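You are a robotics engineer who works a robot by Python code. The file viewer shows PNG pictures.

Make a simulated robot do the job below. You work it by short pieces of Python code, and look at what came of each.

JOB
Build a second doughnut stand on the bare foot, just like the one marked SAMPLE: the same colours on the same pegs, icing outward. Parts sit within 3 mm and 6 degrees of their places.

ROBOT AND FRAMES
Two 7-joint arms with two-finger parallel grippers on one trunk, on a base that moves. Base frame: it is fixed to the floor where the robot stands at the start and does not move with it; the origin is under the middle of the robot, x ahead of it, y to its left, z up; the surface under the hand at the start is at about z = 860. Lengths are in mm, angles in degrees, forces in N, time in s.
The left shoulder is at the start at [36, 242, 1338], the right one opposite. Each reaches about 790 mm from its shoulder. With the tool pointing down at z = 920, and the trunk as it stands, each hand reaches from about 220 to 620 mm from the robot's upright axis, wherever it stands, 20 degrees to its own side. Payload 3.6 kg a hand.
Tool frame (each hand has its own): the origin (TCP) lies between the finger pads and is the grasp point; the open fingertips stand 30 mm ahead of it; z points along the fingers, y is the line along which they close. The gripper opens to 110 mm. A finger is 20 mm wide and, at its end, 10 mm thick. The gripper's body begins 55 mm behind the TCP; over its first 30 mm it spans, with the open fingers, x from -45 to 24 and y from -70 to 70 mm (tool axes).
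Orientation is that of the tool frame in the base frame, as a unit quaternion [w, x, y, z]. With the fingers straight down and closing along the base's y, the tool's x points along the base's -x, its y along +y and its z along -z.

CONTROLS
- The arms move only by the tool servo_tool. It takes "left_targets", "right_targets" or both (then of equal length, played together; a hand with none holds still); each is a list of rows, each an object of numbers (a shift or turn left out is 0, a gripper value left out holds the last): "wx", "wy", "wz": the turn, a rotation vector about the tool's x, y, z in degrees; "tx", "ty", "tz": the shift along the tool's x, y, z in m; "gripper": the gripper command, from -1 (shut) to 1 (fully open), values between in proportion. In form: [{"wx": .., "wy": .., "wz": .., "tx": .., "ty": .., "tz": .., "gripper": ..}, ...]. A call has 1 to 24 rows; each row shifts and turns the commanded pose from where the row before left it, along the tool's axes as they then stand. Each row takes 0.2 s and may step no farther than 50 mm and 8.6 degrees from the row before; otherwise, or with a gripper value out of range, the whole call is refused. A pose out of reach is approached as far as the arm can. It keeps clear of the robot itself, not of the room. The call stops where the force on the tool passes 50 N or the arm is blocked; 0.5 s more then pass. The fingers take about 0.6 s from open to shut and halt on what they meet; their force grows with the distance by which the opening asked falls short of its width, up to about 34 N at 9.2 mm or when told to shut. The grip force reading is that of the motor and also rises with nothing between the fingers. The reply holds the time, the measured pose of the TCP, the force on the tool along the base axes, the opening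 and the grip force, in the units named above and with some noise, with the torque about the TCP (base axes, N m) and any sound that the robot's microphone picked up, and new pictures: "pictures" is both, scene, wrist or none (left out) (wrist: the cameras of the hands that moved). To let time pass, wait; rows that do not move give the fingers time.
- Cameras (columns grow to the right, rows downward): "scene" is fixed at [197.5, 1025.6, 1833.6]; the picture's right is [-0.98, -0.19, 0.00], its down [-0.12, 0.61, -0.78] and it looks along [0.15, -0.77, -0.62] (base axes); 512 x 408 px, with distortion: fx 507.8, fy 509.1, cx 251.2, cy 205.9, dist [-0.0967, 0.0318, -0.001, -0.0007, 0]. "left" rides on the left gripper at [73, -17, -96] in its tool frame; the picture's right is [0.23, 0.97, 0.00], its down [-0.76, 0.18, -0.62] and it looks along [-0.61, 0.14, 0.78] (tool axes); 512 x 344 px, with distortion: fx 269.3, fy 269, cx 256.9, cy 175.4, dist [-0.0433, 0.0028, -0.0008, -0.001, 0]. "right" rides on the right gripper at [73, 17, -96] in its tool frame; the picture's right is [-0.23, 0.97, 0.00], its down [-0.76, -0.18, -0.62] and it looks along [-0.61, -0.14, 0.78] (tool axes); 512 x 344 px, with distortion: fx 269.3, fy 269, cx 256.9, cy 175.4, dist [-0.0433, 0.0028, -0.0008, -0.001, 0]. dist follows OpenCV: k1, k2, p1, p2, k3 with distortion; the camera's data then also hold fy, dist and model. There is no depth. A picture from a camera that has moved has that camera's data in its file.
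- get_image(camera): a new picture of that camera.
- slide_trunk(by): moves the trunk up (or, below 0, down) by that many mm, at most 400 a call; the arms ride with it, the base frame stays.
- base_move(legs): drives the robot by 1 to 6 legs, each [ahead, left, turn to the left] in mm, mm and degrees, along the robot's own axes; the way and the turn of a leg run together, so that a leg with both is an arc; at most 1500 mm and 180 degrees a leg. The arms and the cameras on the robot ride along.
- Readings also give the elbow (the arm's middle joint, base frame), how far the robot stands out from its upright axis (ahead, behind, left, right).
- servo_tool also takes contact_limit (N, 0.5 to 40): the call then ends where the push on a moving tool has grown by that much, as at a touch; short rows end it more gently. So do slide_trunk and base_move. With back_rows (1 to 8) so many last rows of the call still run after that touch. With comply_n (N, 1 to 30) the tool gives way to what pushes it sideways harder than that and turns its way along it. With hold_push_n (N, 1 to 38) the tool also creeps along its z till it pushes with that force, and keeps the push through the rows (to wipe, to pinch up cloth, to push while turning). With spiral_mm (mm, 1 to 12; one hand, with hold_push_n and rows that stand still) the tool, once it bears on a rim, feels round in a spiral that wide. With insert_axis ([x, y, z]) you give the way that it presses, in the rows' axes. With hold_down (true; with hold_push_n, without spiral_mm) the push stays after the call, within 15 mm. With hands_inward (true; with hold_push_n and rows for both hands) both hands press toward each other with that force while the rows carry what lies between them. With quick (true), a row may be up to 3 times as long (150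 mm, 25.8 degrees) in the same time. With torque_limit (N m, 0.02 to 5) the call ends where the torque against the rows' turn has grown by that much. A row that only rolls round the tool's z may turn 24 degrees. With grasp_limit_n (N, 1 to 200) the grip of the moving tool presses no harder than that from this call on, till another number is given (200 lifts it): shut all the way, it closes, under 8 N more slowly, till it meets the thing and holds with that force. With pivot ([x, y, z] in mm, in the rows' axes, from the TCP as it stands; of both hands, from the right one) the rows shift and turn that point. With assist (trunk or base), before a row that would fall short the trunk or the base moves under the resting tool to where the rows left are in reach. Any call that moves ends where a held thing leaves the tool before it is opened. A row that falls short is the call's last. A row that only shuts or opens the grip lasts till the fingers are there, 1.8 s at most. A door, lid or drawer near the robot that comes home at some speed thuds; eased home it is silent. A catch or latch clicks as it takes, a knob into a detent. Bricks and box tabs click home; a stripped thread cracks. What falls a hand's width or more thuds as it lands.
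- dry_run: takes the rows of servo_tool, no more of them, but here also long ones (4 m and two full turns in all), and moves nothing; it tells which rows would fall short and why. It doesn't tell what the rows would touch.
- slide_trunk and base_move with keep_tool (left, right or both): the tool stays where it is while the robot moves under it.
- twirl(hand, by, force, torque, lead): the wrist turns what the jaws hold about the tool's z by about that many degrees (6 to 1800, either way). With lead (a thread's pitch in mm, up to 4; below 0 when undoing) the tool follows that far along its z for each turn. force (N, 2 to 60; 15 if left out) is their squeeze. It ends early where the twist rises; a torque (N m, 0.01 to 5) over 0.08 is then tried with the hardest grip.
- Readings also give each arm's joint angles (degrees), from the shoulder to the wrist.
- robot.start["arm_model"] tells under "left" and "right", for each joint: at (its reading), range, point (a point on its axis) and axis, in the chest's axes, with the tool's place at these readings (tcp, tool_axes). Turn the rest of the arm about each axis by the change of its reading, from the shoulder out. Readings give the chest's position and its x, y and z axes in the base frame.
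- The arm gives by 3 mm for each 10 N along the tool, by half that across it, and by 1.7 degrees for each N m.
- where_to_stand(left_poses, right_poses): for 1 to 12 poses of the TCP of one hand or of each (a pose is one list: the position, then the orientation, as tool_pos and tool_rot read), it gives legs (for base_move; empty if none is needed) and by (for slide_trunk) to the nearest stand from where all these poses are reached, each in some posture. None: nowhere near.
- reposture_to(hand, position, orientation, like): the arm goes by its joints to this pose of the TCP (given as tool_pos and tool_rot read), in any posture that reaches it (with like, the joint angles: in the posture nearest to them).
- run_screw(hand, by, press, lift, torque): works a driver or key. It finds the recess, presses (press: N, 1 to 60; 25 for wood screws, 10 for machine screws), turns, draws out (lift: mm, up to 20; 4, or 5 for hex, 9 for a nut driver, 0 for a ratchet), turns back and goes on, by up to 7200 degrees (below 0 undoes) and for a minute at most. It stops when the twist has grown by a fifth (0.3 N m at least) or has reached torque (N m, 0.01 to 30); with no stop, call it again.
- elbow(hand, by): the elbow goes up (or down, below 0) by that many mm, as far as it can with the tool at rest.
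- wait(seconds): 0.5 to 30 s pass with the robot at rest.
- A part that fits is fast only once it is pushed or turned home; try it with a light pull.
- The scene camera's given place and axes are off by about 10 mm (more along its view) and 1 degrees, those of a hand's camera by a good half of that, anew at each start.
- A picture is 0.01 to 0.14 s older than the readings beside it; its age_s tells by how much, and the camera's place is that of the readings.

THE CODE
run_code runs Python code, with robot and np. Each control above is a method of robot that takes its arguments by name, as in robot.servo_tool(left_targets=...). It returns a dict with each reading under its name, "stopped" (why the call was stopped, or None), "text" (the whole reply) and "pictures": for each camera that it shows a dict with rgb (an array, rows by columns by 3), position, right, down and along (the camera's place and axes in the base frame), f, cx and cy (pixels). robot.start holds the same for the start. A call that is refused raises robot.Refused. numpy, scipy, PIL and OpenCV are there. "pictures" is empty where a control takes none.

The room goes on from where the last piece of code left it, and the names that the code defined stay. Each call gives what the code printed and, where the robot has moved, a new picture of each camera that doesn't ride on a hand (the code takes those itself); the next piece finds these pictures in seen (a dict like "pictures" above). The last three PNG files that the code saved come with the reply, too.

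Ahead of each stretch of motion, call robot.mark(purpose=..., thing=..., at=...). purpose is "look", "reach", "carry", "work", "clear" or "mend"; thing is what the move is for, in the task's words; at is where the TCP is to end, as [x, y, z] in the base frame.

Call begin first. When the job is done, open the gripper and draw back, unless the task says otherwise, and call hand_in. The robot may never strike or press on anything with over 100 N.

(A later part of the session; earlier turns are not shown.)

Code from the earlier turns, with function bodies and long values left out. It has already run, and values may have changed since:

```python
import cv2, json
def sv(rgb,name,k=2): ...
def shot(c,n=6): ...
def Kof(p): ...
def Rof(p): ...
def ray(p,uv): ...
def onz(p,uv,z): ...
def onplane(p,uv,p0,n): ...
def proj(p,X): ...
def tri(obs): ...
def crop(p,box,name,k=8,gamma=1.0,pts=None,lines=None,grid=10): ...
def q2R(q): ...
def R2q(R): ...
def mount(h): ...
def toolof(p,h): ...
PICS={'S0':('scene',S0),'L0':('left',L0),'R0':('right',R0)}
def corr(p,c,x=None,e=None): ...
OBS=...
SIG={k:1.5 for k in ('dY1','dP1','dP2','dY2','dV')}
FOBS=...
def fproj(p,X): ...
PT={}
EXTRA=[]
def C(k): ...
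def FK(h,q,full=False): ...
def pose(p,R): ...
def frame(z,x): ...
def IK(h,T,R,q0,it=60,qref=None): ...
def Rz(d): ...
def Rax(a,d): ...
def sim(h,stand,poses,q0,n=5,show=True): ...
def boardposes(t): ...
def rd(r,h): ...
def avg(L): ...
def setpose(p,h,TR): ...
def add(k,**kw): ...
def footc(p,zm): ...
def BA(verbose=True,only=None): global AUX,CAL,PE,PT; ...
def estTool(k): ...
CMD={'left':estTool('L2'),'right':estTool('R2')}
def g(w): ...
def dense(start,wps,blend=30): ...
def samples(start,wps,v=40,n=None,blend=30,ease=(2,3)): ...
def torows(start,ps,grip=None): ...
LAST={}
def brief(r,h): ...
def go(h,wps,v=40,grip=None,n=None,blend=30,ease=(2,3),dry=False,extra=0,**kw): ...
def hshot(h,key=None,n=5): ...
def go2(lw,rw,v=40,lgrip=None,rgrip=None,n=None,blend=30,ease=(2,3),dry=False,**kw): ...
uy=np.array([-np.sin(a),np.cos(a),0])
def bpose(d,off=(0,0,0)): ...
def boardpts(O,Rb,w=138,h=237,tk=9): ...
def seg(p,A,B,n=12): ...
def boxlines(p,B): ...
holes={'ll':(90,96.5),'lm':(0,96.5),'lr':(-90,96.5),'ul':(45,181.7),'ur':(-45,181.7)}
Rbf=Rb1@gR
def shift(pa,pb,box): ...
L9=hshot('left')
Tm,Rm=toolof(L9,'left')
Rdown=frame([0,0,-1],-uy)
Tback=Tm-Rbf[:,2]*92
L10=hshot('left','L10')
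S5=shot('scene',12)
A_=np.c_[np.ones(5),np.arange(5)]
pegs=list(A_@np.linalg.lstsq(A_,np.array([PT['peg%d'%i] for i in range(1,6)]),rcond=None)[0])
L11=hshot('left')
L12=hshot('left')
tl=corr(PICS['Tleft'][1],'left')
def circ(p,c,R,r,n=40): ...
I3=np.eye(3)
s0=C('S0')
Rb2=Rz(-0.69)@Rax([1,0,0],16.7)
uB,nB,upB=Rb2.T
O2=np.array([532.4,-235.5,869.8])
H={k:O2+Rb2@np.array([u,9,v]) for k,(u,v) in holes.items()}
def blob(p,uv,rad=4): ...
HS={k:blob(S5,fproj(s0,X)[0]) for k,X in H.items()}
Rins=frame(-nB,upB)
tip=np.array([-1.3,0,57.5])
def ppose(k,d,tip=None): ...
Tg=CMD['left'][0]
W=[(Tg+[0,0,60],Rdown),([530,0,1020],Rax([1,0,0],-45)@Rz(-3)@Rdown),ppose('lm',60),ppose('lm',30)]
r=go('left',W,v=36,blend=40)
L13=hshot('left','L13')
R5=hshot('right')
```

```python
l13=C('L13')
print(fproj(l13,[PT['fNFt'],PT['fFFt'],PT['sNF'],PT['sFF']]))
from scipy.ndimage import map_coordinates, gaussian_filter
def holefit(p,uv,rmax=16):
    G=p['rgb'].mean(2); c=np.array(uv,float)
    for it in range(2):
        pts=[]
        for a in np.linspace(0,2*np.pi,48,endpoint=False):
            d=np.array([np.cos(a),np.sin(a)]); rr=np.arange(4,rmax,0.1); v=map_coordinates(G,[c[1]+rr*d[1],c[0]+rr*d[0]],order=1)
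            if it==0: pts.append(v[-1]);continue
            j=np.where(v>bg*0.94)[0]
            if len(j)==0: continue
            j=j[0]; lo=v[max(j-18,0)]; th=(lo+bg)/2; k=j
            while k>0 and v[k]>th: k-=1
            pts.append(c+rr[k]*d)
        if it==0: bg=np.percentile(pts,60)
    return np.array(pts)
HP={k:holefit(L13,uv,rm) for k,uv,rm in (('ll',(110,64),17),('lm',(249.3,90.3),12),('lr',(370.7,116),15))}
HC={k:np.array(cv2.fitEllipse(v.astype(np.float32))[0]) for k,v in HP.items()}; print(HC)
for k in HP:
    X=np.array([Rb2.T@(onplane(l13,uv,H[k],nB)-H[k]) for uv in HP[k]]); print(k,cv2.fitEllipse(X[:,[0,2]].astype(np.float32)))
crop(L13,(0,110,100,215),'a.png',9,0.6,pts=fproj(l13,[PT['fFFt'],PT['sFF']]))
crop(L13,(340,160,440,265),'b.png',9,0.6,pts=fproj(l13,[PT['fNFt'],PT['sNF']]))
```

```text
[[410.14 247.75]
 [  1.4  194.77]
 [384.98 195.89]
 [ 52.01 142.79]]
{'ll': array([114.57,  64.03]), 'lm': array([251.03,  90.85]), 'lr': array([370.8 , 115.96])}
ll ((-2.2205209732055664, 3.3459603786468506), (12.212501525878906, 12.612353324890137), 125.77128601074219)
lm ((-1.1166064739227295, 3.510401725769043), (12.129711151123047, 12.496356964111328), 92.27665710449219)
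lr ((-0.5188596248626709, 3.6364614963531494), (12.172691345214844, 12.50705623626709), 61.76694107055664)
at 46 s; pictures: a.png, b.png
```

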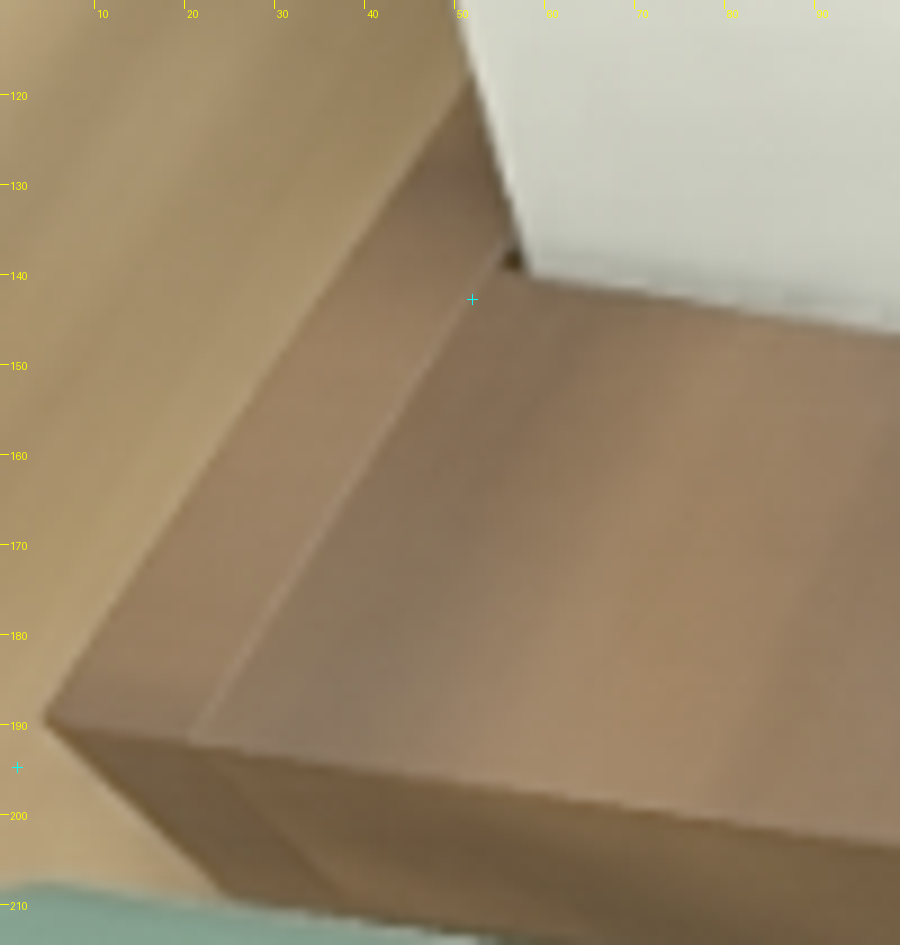

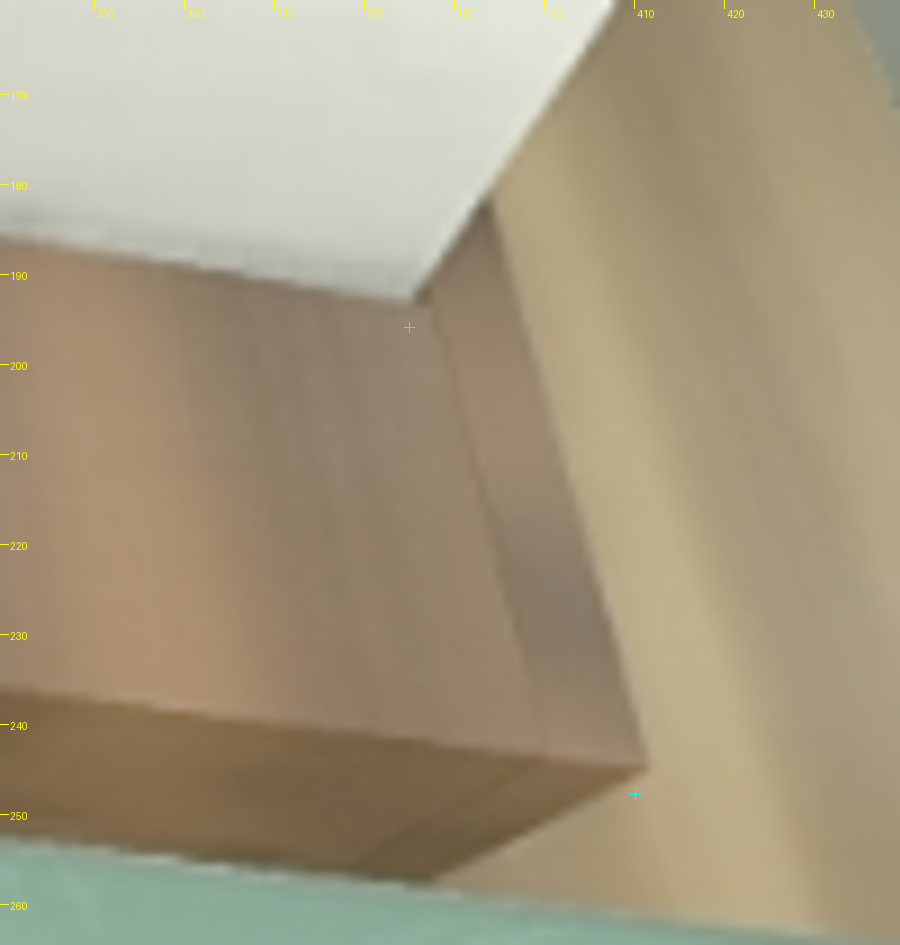

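```python
add('L13',fFFt=(4.2,189.3),sFF=(54.6,139.6),fNFt=(411.8,244.8),sNF=(387.3,193.4),fNFb=(387.3,257.5),**{'H'+k:tuple(v) for k,v in HC.items()})
add('S0',**{'H'+k:v for k,v in HS.items()})
for k in H: PT['H'+k]=H[k].copy(); SIG['H'+k]=0.25
def holec(p,zm):
    r=[]
    c=p['Hlm']; u=(p['Hll']-p['Hlr'])/2; v=(p['Hul']+p['Hur'])/2-c
    r+=list((p['Hll']+p['Hlr']-2*c)/.2); r+=list((p['Hul']-p['Hur']-u)/.2); r+=[u@v/90/.2,u[2]/.2,(np.linalg.norm(u)-np.linalg.norm(p['h_lm']-p['h_lr']))/.2,(np.linalg.norm(v)-(p['h_ur'][2]-p['h_lm'][2]))/.2,(np.degrees(np.arctan2(-v[1],v[2]))-16.7)/.3]
    f=p['fFFt']-p['fNFt']; r+=[(u[1]/u[0]-f[1]/f[0])/0.001]
    return np.array(r)
EXTRA[:]=[footc,holec]; ZM=(863.5,3)
BA(only=['Hll','Hlm','Hlr','Hul','Hur','fNFt','fFFt','sNF','sFF','fNFb','peg1','peg5','bTRf'])
Tq,Rq=estTool('L13'); print(Tq,'hole in tool',Rq.T@(PT['Hlm']-Tq))
tl=corr(PICS['Tleft'][1],'left')
```

```text
left [[0.8, 0.2], [0.5, 0.0], [0.2, 0.1], [-0.6, 0.9], [-0.6, 0.1], [-1.0, 0.2], [0.5, 0.0], [-1.0, 0.1], [-1.0, 0.0], [1.5, 0.3]]
right [[0.2, -0.4], [0.6, 0.4], [-0.7, 0.2], [-0.9, -0.8]]
peg1 [528.3 191.8 930.4] L0[0.2, 0.1] S0[-0.3, -0.1] R0[-0.2, 0.2] L1[0.0, 0.1] L3[0.0, 0.3] L10[0.1, -0.0]
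peg5 [518.1 351.2 930.4] L0[0.1, 0.1] S0[-0.0, -0.0] L3[0.1, -0.3]
fNFb [ 380.6 -184.6  862.8] L1[-0.3, 0.0] L2[-0.4, 0.3] R2[0.3, -0.1] R1[0.1, -0.0] S0[-0.0, -0.6] R0[-0.4, 0.0] R3[0.6, 0.2] L13[-3.8, 2.0]
fNFt [ 381.  -184.4  904.2] L1[-0.2, -0.1] L2[0.0, -0.1] R2[-0.2, 0.1] R1[-0.2, -0.3] S0[-0.3, -0.4] R0[0.1, -0.1] R3[0.0, 0.2] L13[0.6, -0.3]
sNF [ 392.2 -231.9  904.7] L1[0.7, -0.2] L2[0.0, -0.2] R2[-0.1, -0.0] R1[0.1, -0.1] S0[-0.4, 0.4] R0[0.3, -0.0] R3[-0.6, -0.3] L13[-0.0, -0.4]
sFF [ 672.3 -235.6  904.5] L1[0.4, -0.1] S0[-0.1, 0.3] R3[-0.1, -0.1] L13[0.0, -0.2]
fFFt [ 684.1 -188.3  904.5] L1[0.0, 0.2] S0[0.1, 0.1] R3[-0.2, 0.3] L13[0.1, 0.2]
bTRf [ 633.5   69.7 1102.4] L3[0.1, -0.0] S0[-0.3, -0.0]
Hll [ 621.4 -256.1  967.5] L13[-0.1, -0.0] S0[-0.0, 0.0]
Hlm [ 531.7 -254.9  967.5] L13[0.1, 0.0] S0[-0.0, 0.1]
Hlr [ 441.8 -253.7  967.6] L13[-0.1, -0.1] S0[0.1, 0.0]
Hul [ 576.3 -279.9 1049. ] S0[0.1, 0.0]
Hur [ 486.5 -278.7 1049.1] S0[0.1, -0.0]
{'scene': array([ -3.95,   0.23, -15.92,   0.8 ,   0.63,   0.24]), 'left': array([ 1.14,  1.55,  6.82, -0.41,  0.34,  0.64]), 'right': array([ 4.84,  5.27, -2.39, -0.14,  0.19,  0.24])} [865.95  27.91] cost 96.48789667598943 
sd [3.26 3.26 3.14 0.12 0.13 0.12 0.31 0.54 0.54 0.1  0.08 0.07 0.48 0.66 0.69 0.11 0.1  0.09 0.99 0.72] pt sd [0.51 0.58 0.88]
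{'L0': array([ 0.31,  0.16, -0.42, -0.01,  0.01,  0.04]), 'R0': array([ 0.56, -0.15, -0.43,  0.02,  0.03,  0.  ]), 'L1': array([-0.24, -0.28,  0.07,  0.  , -0.04, -0.03]), 'L2': array([-0.03,  0.56, -0.21, -0.03,  0.  , -0.01]), 'R1': array([-0.08, -0.28, -0.35,  0.01, -0.  , -0.01]), 'R2': array([ 0.27,  0.81,  0.12, -0.04,  0.02,  0.02]), 'L3': array([ 0.6 , -0.64, -0.4 ,  0.04,  0.07, -0.02]), 'R3': array([-0.08,  0.21,  0.18,  0.  , -0.03,  0.  ]), 'L6': array([-0.11, -0.19,  0.94, -0.01, -0.02, -0.04]), 'L7': array([ 0.55, -0.5 , -1.47,  0.04,  0.04,  0.06]), 'L10': array([-0.08, -0.69, -0.01,  0.02, -0.01,  0.01]), 'L13': array([-0.65,  0.3 ,  0.08, -0.01, -0.03, -0.  ])}
[ 532.14 -171.34  993.07] hole in tool [-0.82 -0.91 87.37]
at 46 s; pictures: none, as the robot has not moved
```

```python
del OBS['fNFb']['L13']
BA(only=['Hll','Hlm','Hlr','Hul','Hur','fNFt','fNFb','peg1','peg5','bTRf'])
Tq,Rq=estTool('L13'); print(Tq,'hole in tool',Rq.T@(PT['Hlm']-Tq))
tl=corr(PICS['Tleft'][1],'left')
def edge(p,a,b,ch=None):
    a=np.array(a,float);b=np.array(b,float);n=int(np.linalg.norm(b-a)*10);P_=np.linspace(a,b,n)
    v=np.array([map_coordinates(p['rgb'][:,:,c],[P_[:,1],P_[:,0]],order=3) for c in range(3)]).T
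    d=np.linalg.norm(np.gradient(v,axis=0),axis=1); return P_[np.argmax(d)]
def pegin(p,ztop,L=64.4,r=5.8):
    e1=edge(p,(252.6,97),(252.6,112)); e2=edge(p,(252.3,188),(252.3,202))
    return e1,e2,onz(tl,e1,ztop+L-0.7)-r*np.array([.974,-.227,0]),onz(tl,e2,ztop+0.7)+r*np.array([.974,-.227,0])
print(edge(L13,(252.6,101),(252.6,112)),pegin(L13,921.8-PT['peg1'][2]))
e=edge(L13,(252.6,101),(252.6,112)); print(onz(tl,e,55)-5.8*np.array([.974,-.227,0]))
crop(L13,(225,70,285,130),'a.png',16,0.8,lines=[circ(tl,[-0.7,0,55],I3,5.8),circ(tl,[-0.7,0,87.3],I3,6.1)],grid=5)
```

```text
left [[0.7, 0.1], [0.4, -0.0], [0.1, 0.1], [-0.6, 0.9], [-0.6, 0.1], [-1.1, 0.2], [0.4, 0.0], [-1.0, 0.1], [-1.0, 0.0], [1.4, 0.3]]
right [[0.2, -0.4], [0.6, 0.4], [-0.6, 0.2], [-0.8, -0.8]]
peg1 [528.3 191.9 930.2] L0[0.2, 0.1] S0[-0.3, -0.1] R0[-0.2, 0.1] L1[0.0, 0.0] L3[0.0, 0.2] L10[0.1, -0.0]
peg5 [518.  351.3 930.2] L0[0.1, 0.1] S0[-0.0, -0.0] L3[0.1, -0.3]
fNFb [ 381.  -184.5  861.5] L1[-0.0, 0.0] L2[-0.1, 0.3] R2[0.1, -0.1] R1[0.0, 0.0] S0[-0.2, -0.3] R0[-0.1, 0.0] R3[0.3, 0.0]
fNFt [ 381.1 -184.4  904.2] L1[-0.3, -0.0] L2[-0.0, -0.1] R2[-0.0, 0.1] R1[-0.1, -0.3] S0[-0.3, -0.4] R0[0.0, -0.1] R3[0.1, 0.4] L13[0.2, -0.0]
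bTRf [ 633.4   69.8 1102.3] L3[0.1, -0.0] S0[-0.3, -0.0]
Hll [ 621.2 -256.1  967.5] L13[-0.1, -0.0] S0[0.0, -0.0]
Hlm [ 531.5 -254.9  967.6] L13[0.1, 0.0] S0[-0.0, 0.0]
Hlr [ 441.7 -253.8  967.7] L13[-0.1, 0.0] S0[0.1, -0.1]
Hul [ 576.2 -279.9 1049. ] S0[0.1, 0.0]
Hur [ 486.4 -278.7 1049.1] S0[0.1, -0.1]
{'scene': array([ -3.8 ,   0.54, -16.25,   0.8 ,   0.63,   0.24]), 'left': array([ 1.18,  1.6 ,  6.91, -0.38,  0.33,  0.62]), 'right': array([ 4.83,  5.3 , -2.32, -0.12,  0.19,  0.23])} [865.67  27.94] cost 72.19354444518456 
sd [3.24 3.27 3.15 0.12 0.13 0.12 0.31 0.53 0.53 0.1  0.08 0.07 0.48 0.66 0.69 0.11 0.1  0.09 1.01 0.71] pt sd [0.51 0.58 0.88]
{'L0': array([ 0.34,  0.18, -0.41, -0.02,  0.01,  0.04]), 'R0': array([ 0.63, -0.16, -0.32,  0.02,  0.04,  0.  ]), 'L1': array([-0.17, -0.25,  0.16, -0.  , -0.04, -0.02]), 'L2': array([ 0.03,  0.58, -0.16, -0.04,  0.  ,  0.  ]), 'R1': array([-0.09, -0.22, -0.34,  0.01, -0.  , -0.01]), 'R2': array([ 0.24,  0.86,  0.13, -0.04,  0.02,  0.02]), 'L3': array([ 0.61, -0.6 , -0.39,  0.04,  0.07, -0.02]), 'R3': array([-0.16,  0.18,  0.09,  0.01, -0.03, -0.  ]), 'L6': array([-0.12, -0.17,  0.9 , -0.02, -0.03, -0.03]), 'L7': array([ 0.54, -0.51, -1.52,  0.03,  0.04,  0.06]), 'L10': array([-0.09, -0.7 , -0.01,  0.02, -0.01,  0.01]), 'L13': array([-0.44,  0.28,  0.04, -0.  , -0.03, -0.03])}
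[ 531.93 -171.36  993.17] hole in tool [-0.82 -0.92 87.4 ]
[252.6  103.72] (array([252.6 ,  99.42]), array([252.3 , 194.55]), array([ 1.12, -0.17, 55.28]), array([-2.78,  0.43, -7.72]))
[-1.32  0.35 55.  ]
at 46 s; pictures: a.png
```

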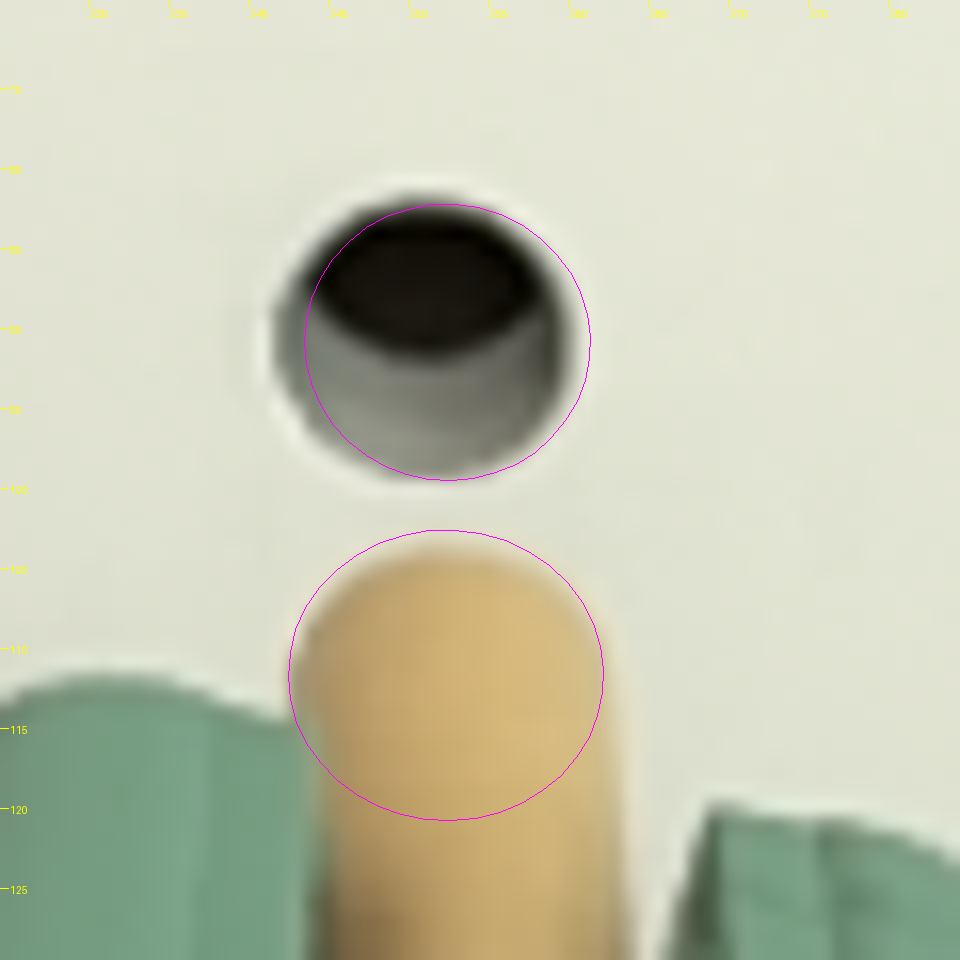

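```python
H={k:PT['H'+k].copy() for k in H}
CMD['left']=estTool('L13'); tip=np.array([-1.2,0.4,56.])
def pstat(r,k):
    T,R=rd(r,'left'); F=r.get('left_mean force',r['left_wrist_force']); print('   tip rel hole (u,n,up)',Rb2.T@(T+R@tip-H[k]),'F',Rb2.T@F); return Rb2.T@(T+R@tip-H[k])
robot.mark(purpose='carry',thing='first peg into the lower middle hole',at=ppose('lm',-14)[0].tolist())
r=go('left',[ppose('lm',8),ppose('lm',-20)],v=4,ease=(0,0),blend=3,contact_limit=5)
pstat(r,'lm')
L14=hshot('left');R6=hshot('right')
print(shift(R5,R6,(265,175,305,205)),shift(R5,R6,(215,40,350,85)),shift(R5,R6,(400,15,480,85)))
crop(L14,(200,60,320,230),'a.png',6,0.8)
```

```text
left t 48.8 stop: stopped in row 11 (left hand): the force on the tool changed by as much as was asked; the commanded pose now lies on the row's line, as far along as the tool got pos [ 533.1 -204.3  983.4] d [ 0.79 16.52  4.28] drot [0.21 0.2  0.14] 
   F [-1.9, 2.7, -1.1] M [0.06, 0.03, -0.09] w 10.6 33.5 q [63.7, 54.4, -89.3, 93.4, -13.2, 23.7, -116.5] elbow [417.6, 212.9, 1161.6] chest [30.2, -128.5, 1269.1]
   >> left joints allow a turn about the tool's z of: [90.0, -350.0]
   >> stopped in row 11 (left hand): the force on the tool changed by as much as was asked; the commanded pose now lies on the row's line, as far along as the tool got
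   tip rel hole (u,n,up) [ 0.66 -2.94 -0.85] F [-1.93  2.25 -1.82]
left cam-tool minus cmd [ 0.46 -0.17 -0.2 ]
right cam-tool minus cmd [ 0.14  0.45 -0.24]
(array([-0.86, -0.34]), 0.895) (array([-0.4 ,  0.12]), 0.999) (array([-0.4 ,  0.13]), 0.998)
at 49 s; pictures: scene, a.png
```

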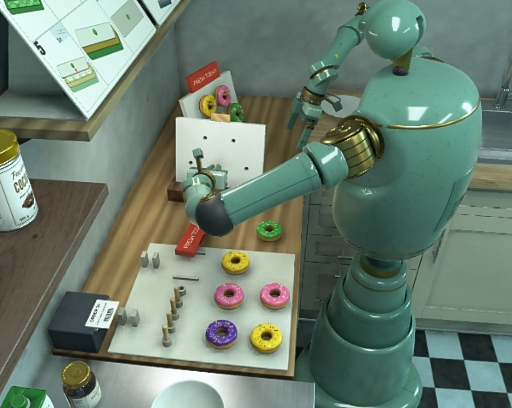

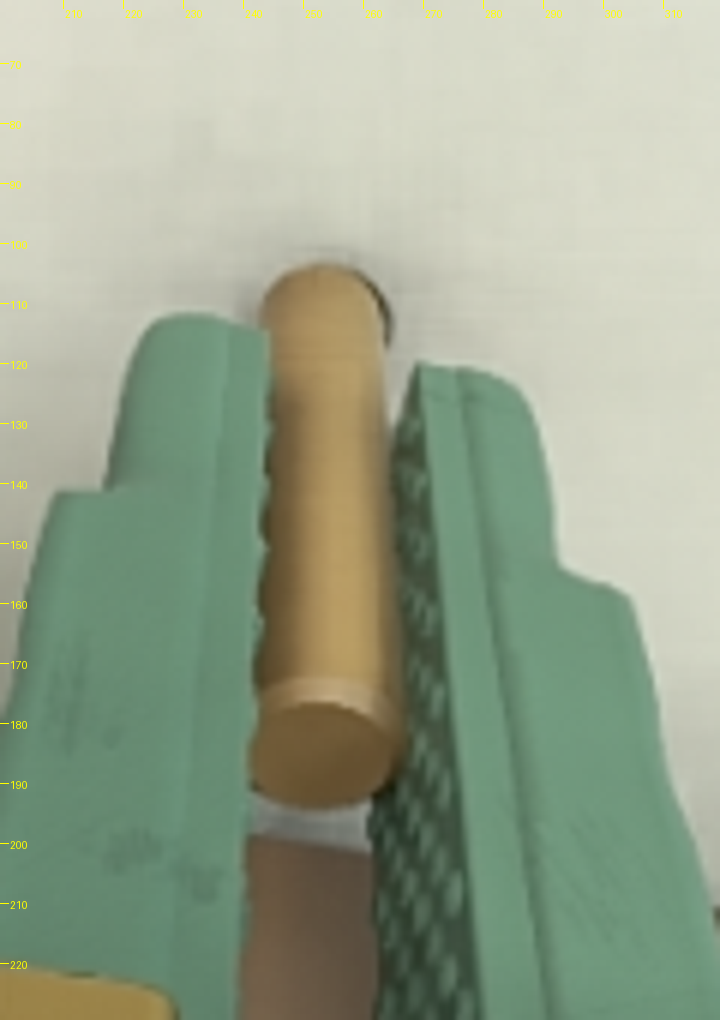

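```python
T,R=CMD['left']
robot.mark(purpose='work',thing='press the first peg home',at=ppose('lm',-14)[0].tolist())
T2=T-0.7*uB-0.3*upB
r=go('left',[(T2-nB*0.5,R),(T2-nB*18,R)],v=2,ease=(1,0),blend=0.1,contact_limit=8)
pstat(r,'lm')
L14=hshot('left');R6=hshot('right')
print(shift(R5,R6,(265,175,305,205)),shift(R5,R6,(215,40,350,85)),shift(R5,R6,(400,15,480,85)))
crop(L14,(200,60,320,230),'a.png',6,0.8)
```

```text
left t 51.5 stop: stopped in row 10 (left hand): the force on the tool changed by as much as was asked; the commanded pose now lies on the row's line, as far along as the tool got pos [ 532.4 -217.4  980.7] d [0.21 4.04 2.76] drot [-0.18 -0.05 -0.06] 
   F [-2.2, 3.7, 1.1] M [0.02, 0.01, -0.11] w 10.6 33.6 q [63.3, 52.1, -89.0, 91.9, -13.5, 23.0, -116.1] elbow [424.1, 202.6, 1156.9] chest [29.6, -128.2, 1268.9]
   >> left joints allow a turn about the tool's z of: [90.0, -350.0]
   >> stopped in row 10 (left hand): the force on the tool changed by as much as was asked; the commanded pose now lies on the row's line, as far along as the tool got
   tip rel hole (u,n,up) [  0.08 -16.27   0.5 ] F [-2.24  3.83 -0.  ]
left cam-tool minus cmd [ 0.32  0.22 -1.25]
right cam-tool minus cmd [-0.89  0.41 -0.34]
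(array([-1.12, -0.66]), 0.879) (array([-0.55,  0.15]), 0.999) (array([-0.52,  0.16]), 0.998)
at 52 s; pictures: scene, a.png
```

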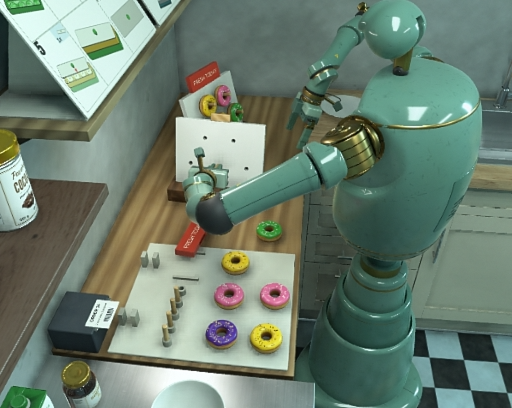

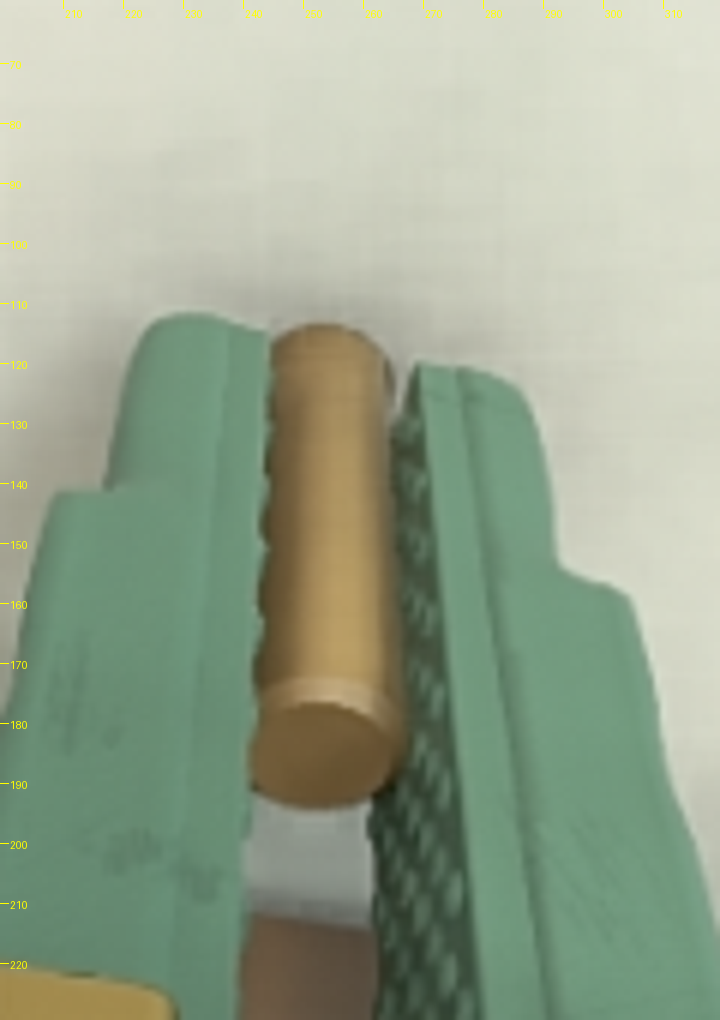

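```python
print(onz(tl,(252.6,113.3),41.5))
T3,R=CMD['left']; T3=T3-0.3*uB
r=go('left',[(T3-nB*4,R)],v=1.4,ease=(0,0),extra=2)
pstat(r,'lm')
L14=hshot('left');R6=hshot('right')
print(shift(R5,R6,(265,175,305,205)),shift(R5,R6,(215,40,350,85)),shift(R5,R6,(400,15,480,85)))
print(edge(L14,(252.6,105),(252.6,125)),edge(L14,(252.3,188),(252.3,202)))
```

```text
[ 4.85 -1.06 41.5 ]
left t 52.6 stop: None pos [ 532.2 -218.9  979.7] d [0.15 2.33 0.15] drot [ 0.18 -0.02 -0.29] 
   F [-1.5, 8.8, 1.2] M [0.0, 0.05, -0.09] w 10.6 33.9 q [63.6, 51.8, -89.1, 91.8, -13.6, 22.8, -115.8] elbow [424.3, 200.0, 1155.4] chest [29.3, -126.8, 1268.8]
   >> left_mean force: [-2.08, 9.08, 1.89]
   >> right_mean force: [0.34, -0.12, 0.05]
   >> left joints allow a turn about the tool's z of: [90.0, -350.0]
   tip rel hole (u,n,up) [ -0.37 -17.99  -0.2 ] F [-2.19  9.22 -0.79]
left cam-tool minus cmd [0.66 2.97 0.47]
right cam-tool minus cmd [-1.02  0.51  0.19]
(array([-3.4, -0.6]), 0.871) (array([-1.94,  0.07]), 0.999) (array([-0.77,  0.09]), 0.997)
[252.6  113.44] [252.3  194.55]
at 53 s; pictures: scene
```

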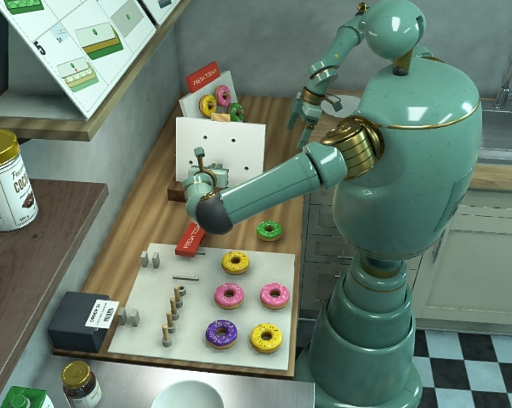

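```python
T4=T3-nB*1.4
robot.mark(purpose='work',thing='try the first peg with a light pull',at=(T4+nB*2).tolist())
r=go('left',[(T4+nB*3,R)],v=2,ease=(0,0),extra=2)
pstat(r,'lm')
L15=hshot('left');R7=hshot('right')
print(shift(R5,R7,(265,175,305,205)),shift(R5,R7,(215,40,350,85)),shift(R5,R7,(400,15,480,85)))
print(edge(L15,(252.6,105),(252.6,125)),edge(L15,(252.3,188),(252.3,202)))
crop(L15,(200,60,320,230),'a.png',6,0.8)
```

```text
left t 53.7 stop: None pos [ 532.3 -217.9  980.6] d [ 0.18 -2.04 -0.56] drot [ 0.18 -0.02 -0.29] 
   F [-0.4, -0.3, -1.8] M [0.08, 0.04, -0.09] w 10.6 34.3 q [63.4, 52.3, -89.0, 92.1, -13.7, 22.9, -115.8] elbow [421.7, 201.6, 1154.2] chest [29.6, -127.9, 1269.8]
   >> left_mean force: [-0.62, -0.23, -1.42]
   >> right_mean force: [-0.13, 0.13, 0.4]
   >> left joints allow a turn about the tool's z of: [90.0, -350.0]
   tip rel hole (u,n,up) [ -0.29 -16.77   0.38] F [-0.62 -0.64 -1.29]
left cam-tool minus cmd [ 0.72 -1.2  -1.38]
right cam-tool minus cmd [-0.59 -0.06  0.06]
(array([-1.46, -0.63]), 0.877) (array([-1.02,  0.16]), 0.999) (array([ 0.05, -0.01]), 0.999)
[252.6  112.54] [252.3  194.55]
at 54 s; pictures: scene, a.png
```

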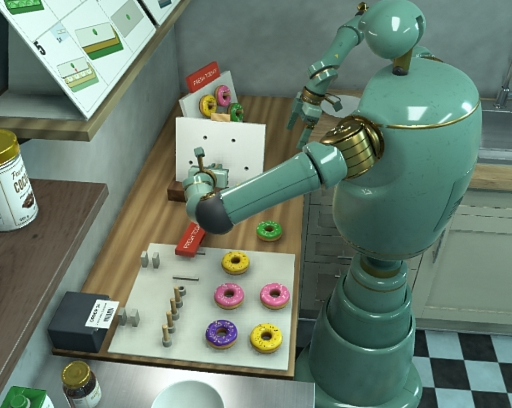

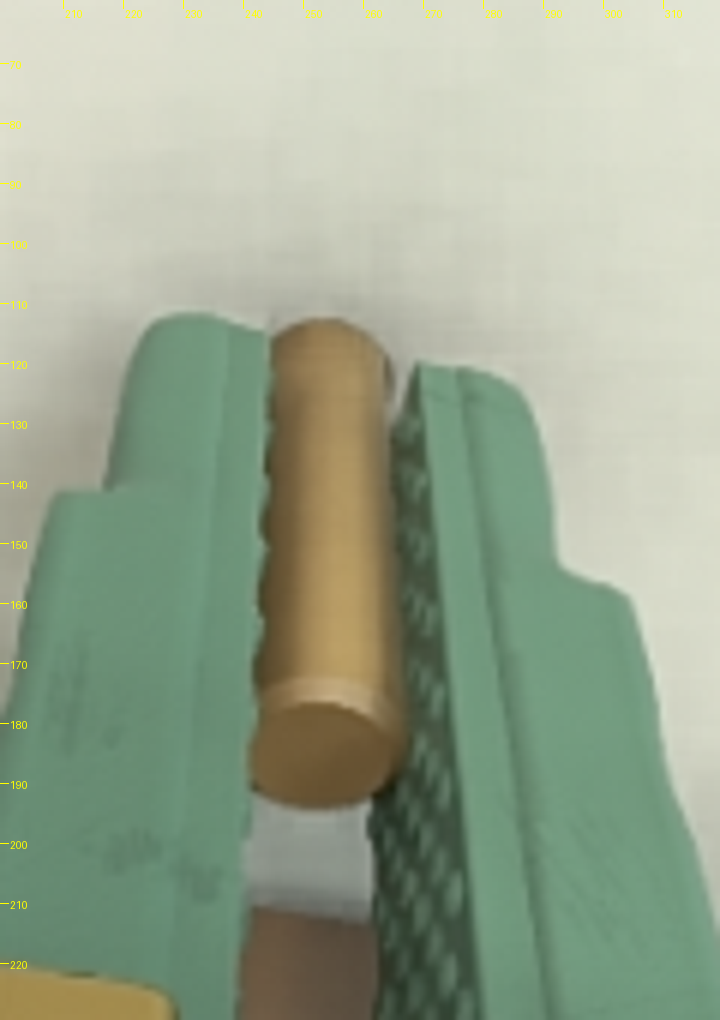

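```python
for k in H: H[k]=H[k]+np.array([0,-1.3,0])
t=np.radians(25); Rrh=frame(-upB*np.cos(t)+uB*np.sin(t),-uB)
topc=H['lm']+upB*(237.5-96.5)-nB*9
Trh=topc-upB*12+nB*0.5+uB*0
CMD['right']=avg([toolof(R7,'right'),toolof(R5,'right'),estTool('R3')])
W=[(Trh-uB*185+upB*24,Rrh),(Trh-uB*50+upB*16,Rrh),(Trh,Rrh)]
print(Trh); go('right',W,dry=True)
robot.mark(purpose='reach',thing='top edge of the board, to steady the stand',at=Trh.tolist())
r=go('right',W,v=32,grip={0:64,-3:44})
R8=hshot('right'); r8=corr(R8,'right')
Ob=H['lm']-upB*96.5-nB*9
def tenonpts(Ob,w=28,h=22,tk=4.5): return boardpts(Ob+upB*237.5,Rb2,w,h,tk)
crop(R8,(120,0,400,260),'a.png',4,1,lines=[seg(r8,Ob+Rb2@[-100,j*9,237.5],Ob+Rb2@[138,j*9,237.5],30) for j in (-1,1)]+boxlines(r8,tenonpts(Ob)))
```

```text
[ 530.95 -301.46 1088.74]
11 rows
every row is in reach
right t 57.5 stop: None pos [ 528.8 -299.4 1088.4] d [-2.15  2.06 -0.34] drot [0.12 0.18 0.32] 
   F [0.2, 0.6, -0.7] M [0.01, 0.0, 0.05] w 44.6 0.1 q [97.3, 8.8, -96.3, 75.5, -108.9, 65.0, -151.8] elbow [209.0, -510.8, 1279.6] chest [29.7, -127.7, 1269.8]
   >> right joints allow a turn about the tool's z of: [350.0, -20.0]
right cam-tool minus cmd [-1.16  1.65 -1.8 ]
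at 57 s; pictures: scene, a.png
```

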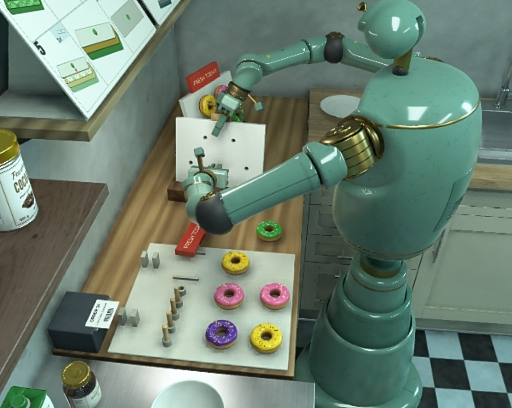

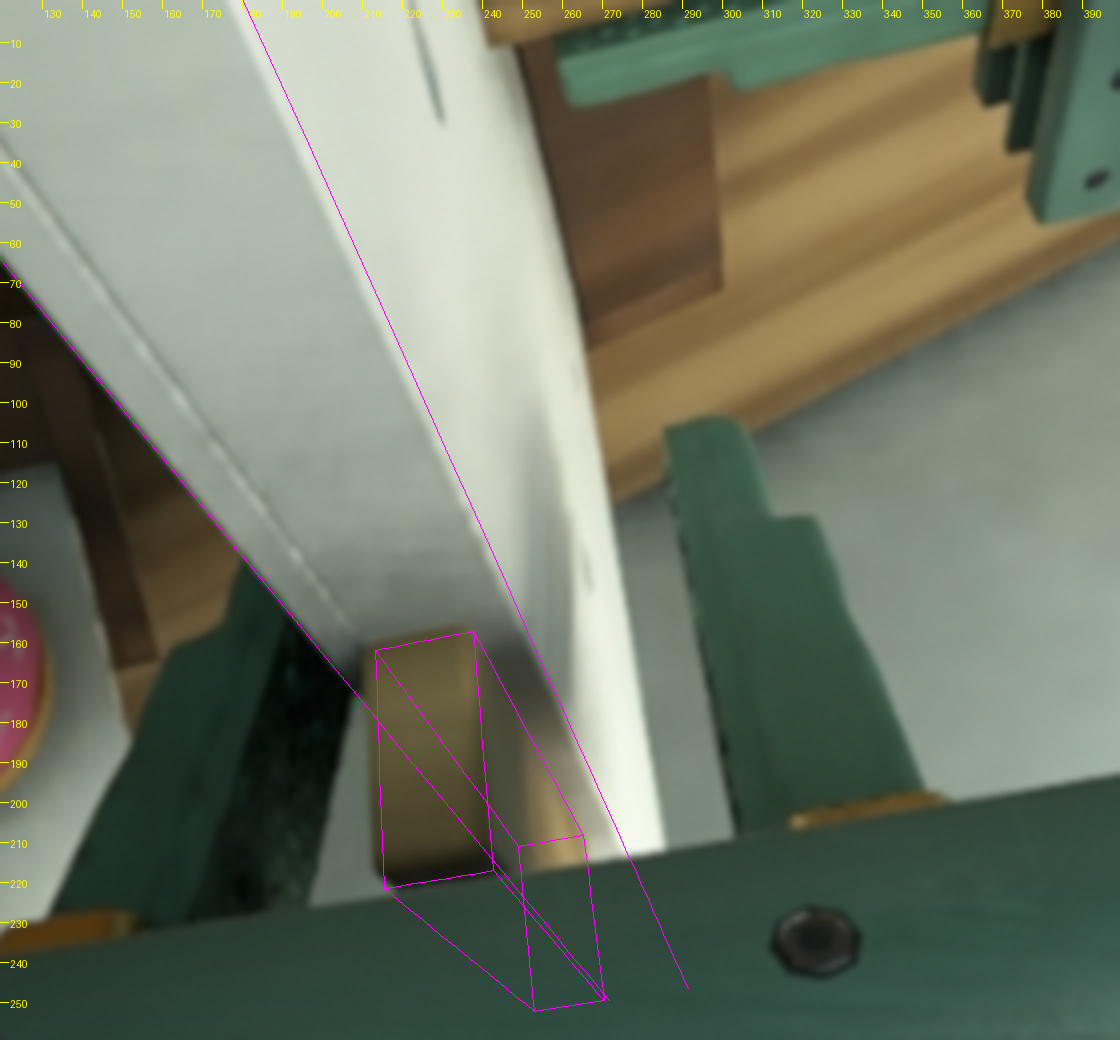

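```python
robot.mark(purpose='work',thing='steady the stand and press the first peg home again',at=T4.tolist())
Rl=CMD['left'][1]
Trh2=Trh-nB*2.2
r=go2([(T4+nB*20,Rl)],[(Trh2,Rrh)],n=4,ease=(1,1),rgrip={1:0})
r=go('right',[(Trh2-upB*9+uB*1.5,Rrh)],n=4,ease=(3,0),extra=1)
r=go('left',[(T4-nB*5,Rl)],v=3,ease=(1,0),contact_limit=10)
d=pstat(r,'lm')
L15=hshot('left'); print(edge(L15,(252.6,105),(252.6,125)),edge(L15,(252.3,188),(252.3,202)))
if d[1]<-12:
    T5,Rl=CMD['left']
    r=go('left',[(T5-nB*9,Rl)],v=2,ease=(0,0),extra=3)
    pstat(r,'lm'); print('right F',Rb2.T@r['right_mean force'])
    L15=hshot('left'); print(edge(L15,(252.6,105),(252.6,125)),edge(L15,(252.3,188),(252.3,202)))
R9=hshot('right')
print(shift(L14,L15,(430,130,505,230)))
sv(L15['rgb'],'a.png',2);sv(R9['rgb'],'b.png',2)
```

```text
left t 58.7 stop: None pos [ 531.3 -198.6  983.9] d [-1.01  0.98 -2.14] drot [ 0.11 -0.02  0.11] 
   F [0.3, -0.5, -0.1] M [-0.01, -0.03, 0.0] w 10.6 34.2 q [62.8, 55.4, -88.3, 94.1, -14.0, 24.1, -116.3] elbow [415.5, 216.7, 1162.0] chest [29.4, -127.4, 1269.8]
   >> left joints allow a turn about the tool's z of: [90.0, -350.0]
   >> right joints allow a turn about the tool's z of: [350.0, -20.0]
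right t 58.7 stop: None pos [ 531.2 -301.9 1088. ] d [ 0.27  1.66 -0.11] drot [-0.25  0.25 -0.11] 
   F [-1.9, 0.4, 2.4] M [-0.23, 0.13, -0.07] w 17.8 34.3 q [97.4, 8.8, -96.5, 75.3, -109.0, 65.2, -151.9] elbow [209.0, -510.8, 1279.6] chest [29.4, -127.4, 1269.8]
   >> left joints allow a turn about the tool's z of: [90.0, -350.0]
   >> right joints allow a turn about the tool's z of: [350.0, -20.0]
right t 59.8 stop: None pos [ 531.2 -301.9 1088. ] d [-1.26 -0.91  8.51] drot [-0.26  0.03 -0.14] 
   F [-3.3, -4.2, 17.0] M [-0.28, 0.32, -0.06] w 17.8 33.9 q [97.3, 8.4, -96.5, 74.6, -108.9, 65.2, -152.1] elbow [212.2, -509.9, 1278.0] chest [27.6, -127.7, 1269.8]
   >> right joints allow a turn about the tool's z of: [350.0, -20.0]
left t 62.4 stop: stopped in row 9 (left hand): the force on the tool changed by as much as was asked; the commanded pose now lies on the row's line, as far along as the tool got pos [ 532.5 -219.   978.8] d [ 0.47  4.53 -0.06] drot [ 0.18 -0.05 -0.07] 
   F [-0.3, 3.2, -0.1] M [-0.01, 0.01, -0.02] w 10.6 33.4 q [63.1, 51.9, -88.5, 91.7, -14.5, 22.9, -115.1] elbow [419.9, 201.4, 1155.4] chest [29.2, -127.7, 1268.1]
   >> left joints allow a turn about the tool's z of: [90.0, -350.0]
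   >> stopped in row 9 (left hand): the force on the tool changed by as much as was asked; the commanded pose now lies on the row's line, as far along as the tool got
   tip rel hole (u,n,up) [  0.13 -17.1   -1.41] F [-0.34  3.03 -1.01]
left cam-tool minus cmd [-0.03  0.5   0.51]
[252.6  112.64] [252.3  194.55]
left t 64.0 stop: None pos [ 532.2 -220.4  978.1] d [-0.2   7.22  1.89] drot [-0.23 -0.03  0.23] 
   F [-0.6, 15.2, 6.7] M [-0.06, 0.02, -0.06] w 10.6 34.3 q [62.8, 51.4, -88.1, 91.4, -14.5, 22.7, -115.1] elbow [422.0, 197.9, 1155.5] chest [29.5, -126.1, 1269.3]
   >> left_mean force: [-0.8, 15.51, 6.0]
   >> right_mean force: [-1.73, -4.69, 1.81]
   >> left joints allow a turn about the tool's z of: [90.0, -350.0]
   tip rel hole (u,n,up) [  0.07 -18.65  -1.45] F [-0.99 16.57  1.29]
right F [-1.67 -3.99  3.09]
left cam-tool minus cmd [1.54 7.27 2.25]
[252.6  113.04] [252.3  194.55]
right cam-tool minus cmd [-2.08 -3.28  8.55]
(array([-1.11,  1.54]), 0.989)
at 64 s; pictures: scene, a.png, b.png
```

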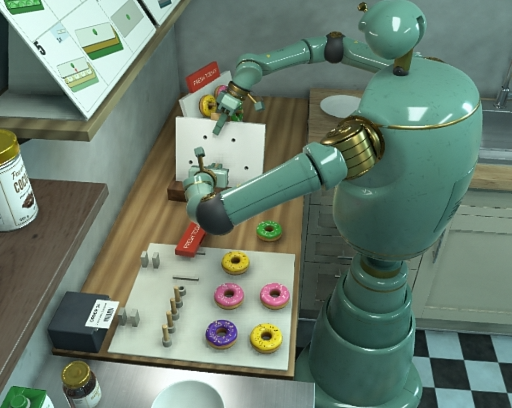

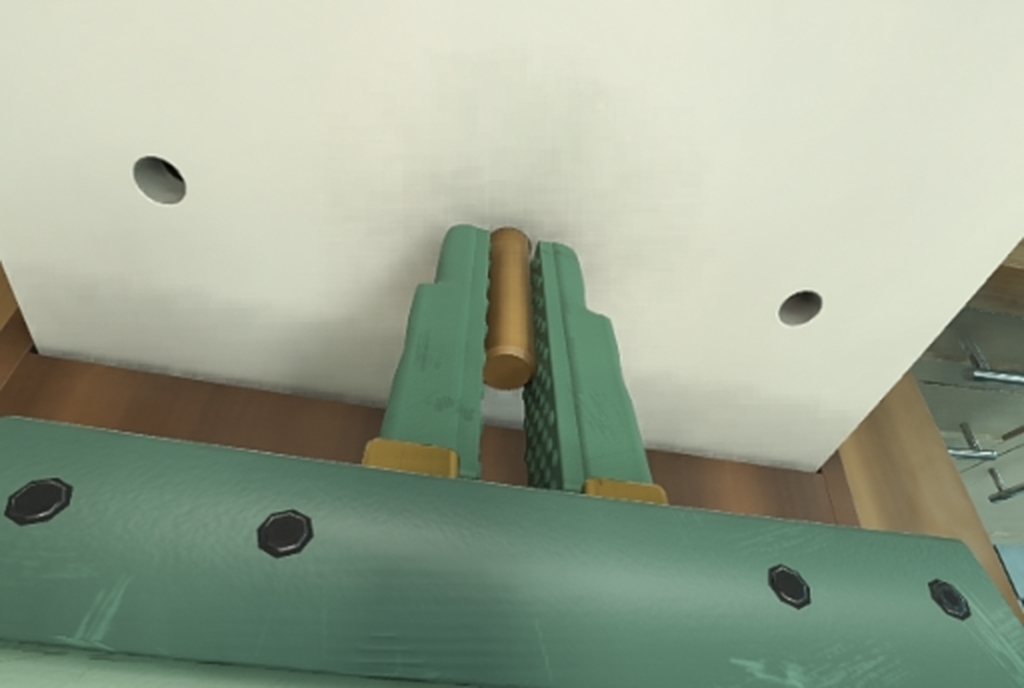

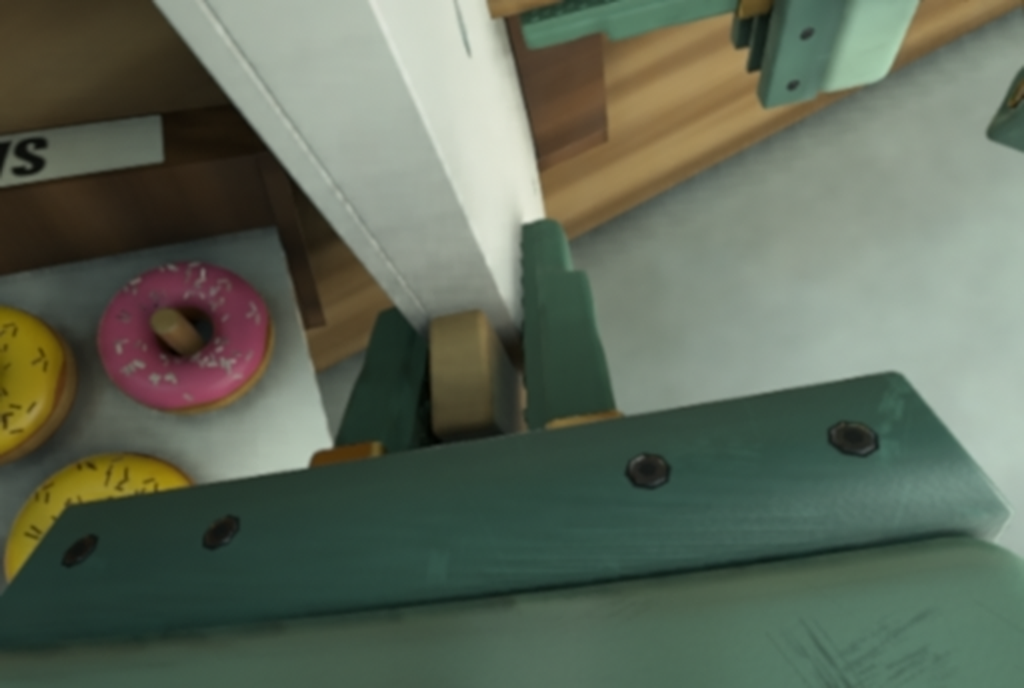

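```python
Tr=np.array([531.,-302.6,1088.]); CMD['right']=(Tr,Rrh)
r=go2([(T5-nB*14,Rl)],[(Tr-upB*8+uB*0.5,Rrh)],n=4,ease=(0,2))
pstat(r,'lm')
L15=hshot('left'); print(edge(L15,(252.6,105),(252.6,125)),edge(L15,(252.3,188),(252.3,202)))
robot.mark(purpose='work',thing='try the first peg with a light pull',at=(T5+nB*2).tolist())
r=go('left',[(T5+nB*2.5,Rl)],v=6,ease=(0,2),extra=2)
pstat(r,'lm'); print('right F',Rb2.T@r['right_mean force'])
L16=hshot('left'); print(edge(L16,(252.6,105),(252.6,125)),edge(L16,(252.3,188),(252.3,202)))
crop(L16,(200,60,320,230),'a.png',6,0.8)
```

```text
left t 64.9 stop: None pos [ 532.1 -220.9  978.1] d [-0.24 11.51  3.32] drot [-0.07 -0.1   0.28] 
   F [0.4, 26.6, 9.3] M [-0.1, 0.02, -0.06] w 10.6 34.3 q [62.8, 51.2, -88.2, 91.1, -14.6, 22.5, -115.0] elbow [420.4, 197.8, 1155.1] chest [27.2, -126.3, 1269.9]
   >> left joints allow a turn about the tool's z of: [90.0, -350.0]
   >> right joints allow a turn about the tool's z of: [350.0, -20.0]
right t 64.9 stop: None pos [ 531.  -303.1 1088.6] d [-0.53 -2.79  8.26] drot [-0.27 -0.19 -0.18] 
   F [-2.6, -13.2, 15.3] M [0.1, 0.3, 0.37] w 17.8 34.1 q [97.1, 8.9, -96.5, 74.5, -108.7, 64.9, -152.6] elbow [210.4, -509.4, 1276.6] chest [27.2, -126.3, 1269.9]
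   >> left joints allow a turn about the tool's z of: [90.0, -350.0]
   >> right joints allow a turn about the tool's z of: [350.0, -20.0]
   tip rel hole (u,n,up) [  0.04 -19.13  -1.47] F [ 0.08 28.15  1.26]
left cam-tool minus cmd [ 1.23 11.19  4.06]
[252.6  113.14] [252.3  194.55]
left t 66.2 stop: None pos [ 532.3 -218.1  980.5] d [-0.23 -1.49  0.98] drot [-0.   -0.07  0.45] 
   F [3.5, -1.9, -2.5] M [0.08, -0.01, 0.11] w 10.6 33.6 q [62.8, 52.1, -88.1, 92.1, -14.9, 22.4, -114.6] elbow [420.8, 203.0, 1153.3] chest [28.2, -128.5, 1268.2]
   >> left_mean force: [2.76, -1.48, -2.16]
   >> right_mean force: [-4.3, -5.57, 17.42]
   >> left joints allow a turn about the tool's z of: [90.0, -350.0]
   tip rel hole (u,n,up) [  0.36 -15.75  -0.04] F [ 2.78 -2.01 -1.65]
right F [-4.23 -0.38 18.3 ]
left cam-tool minus cmd [-0.21 -1.39  0.17]
[252.6  111.53] [252.3  194.55]
at 66 s; pictures: scene, a.png
```

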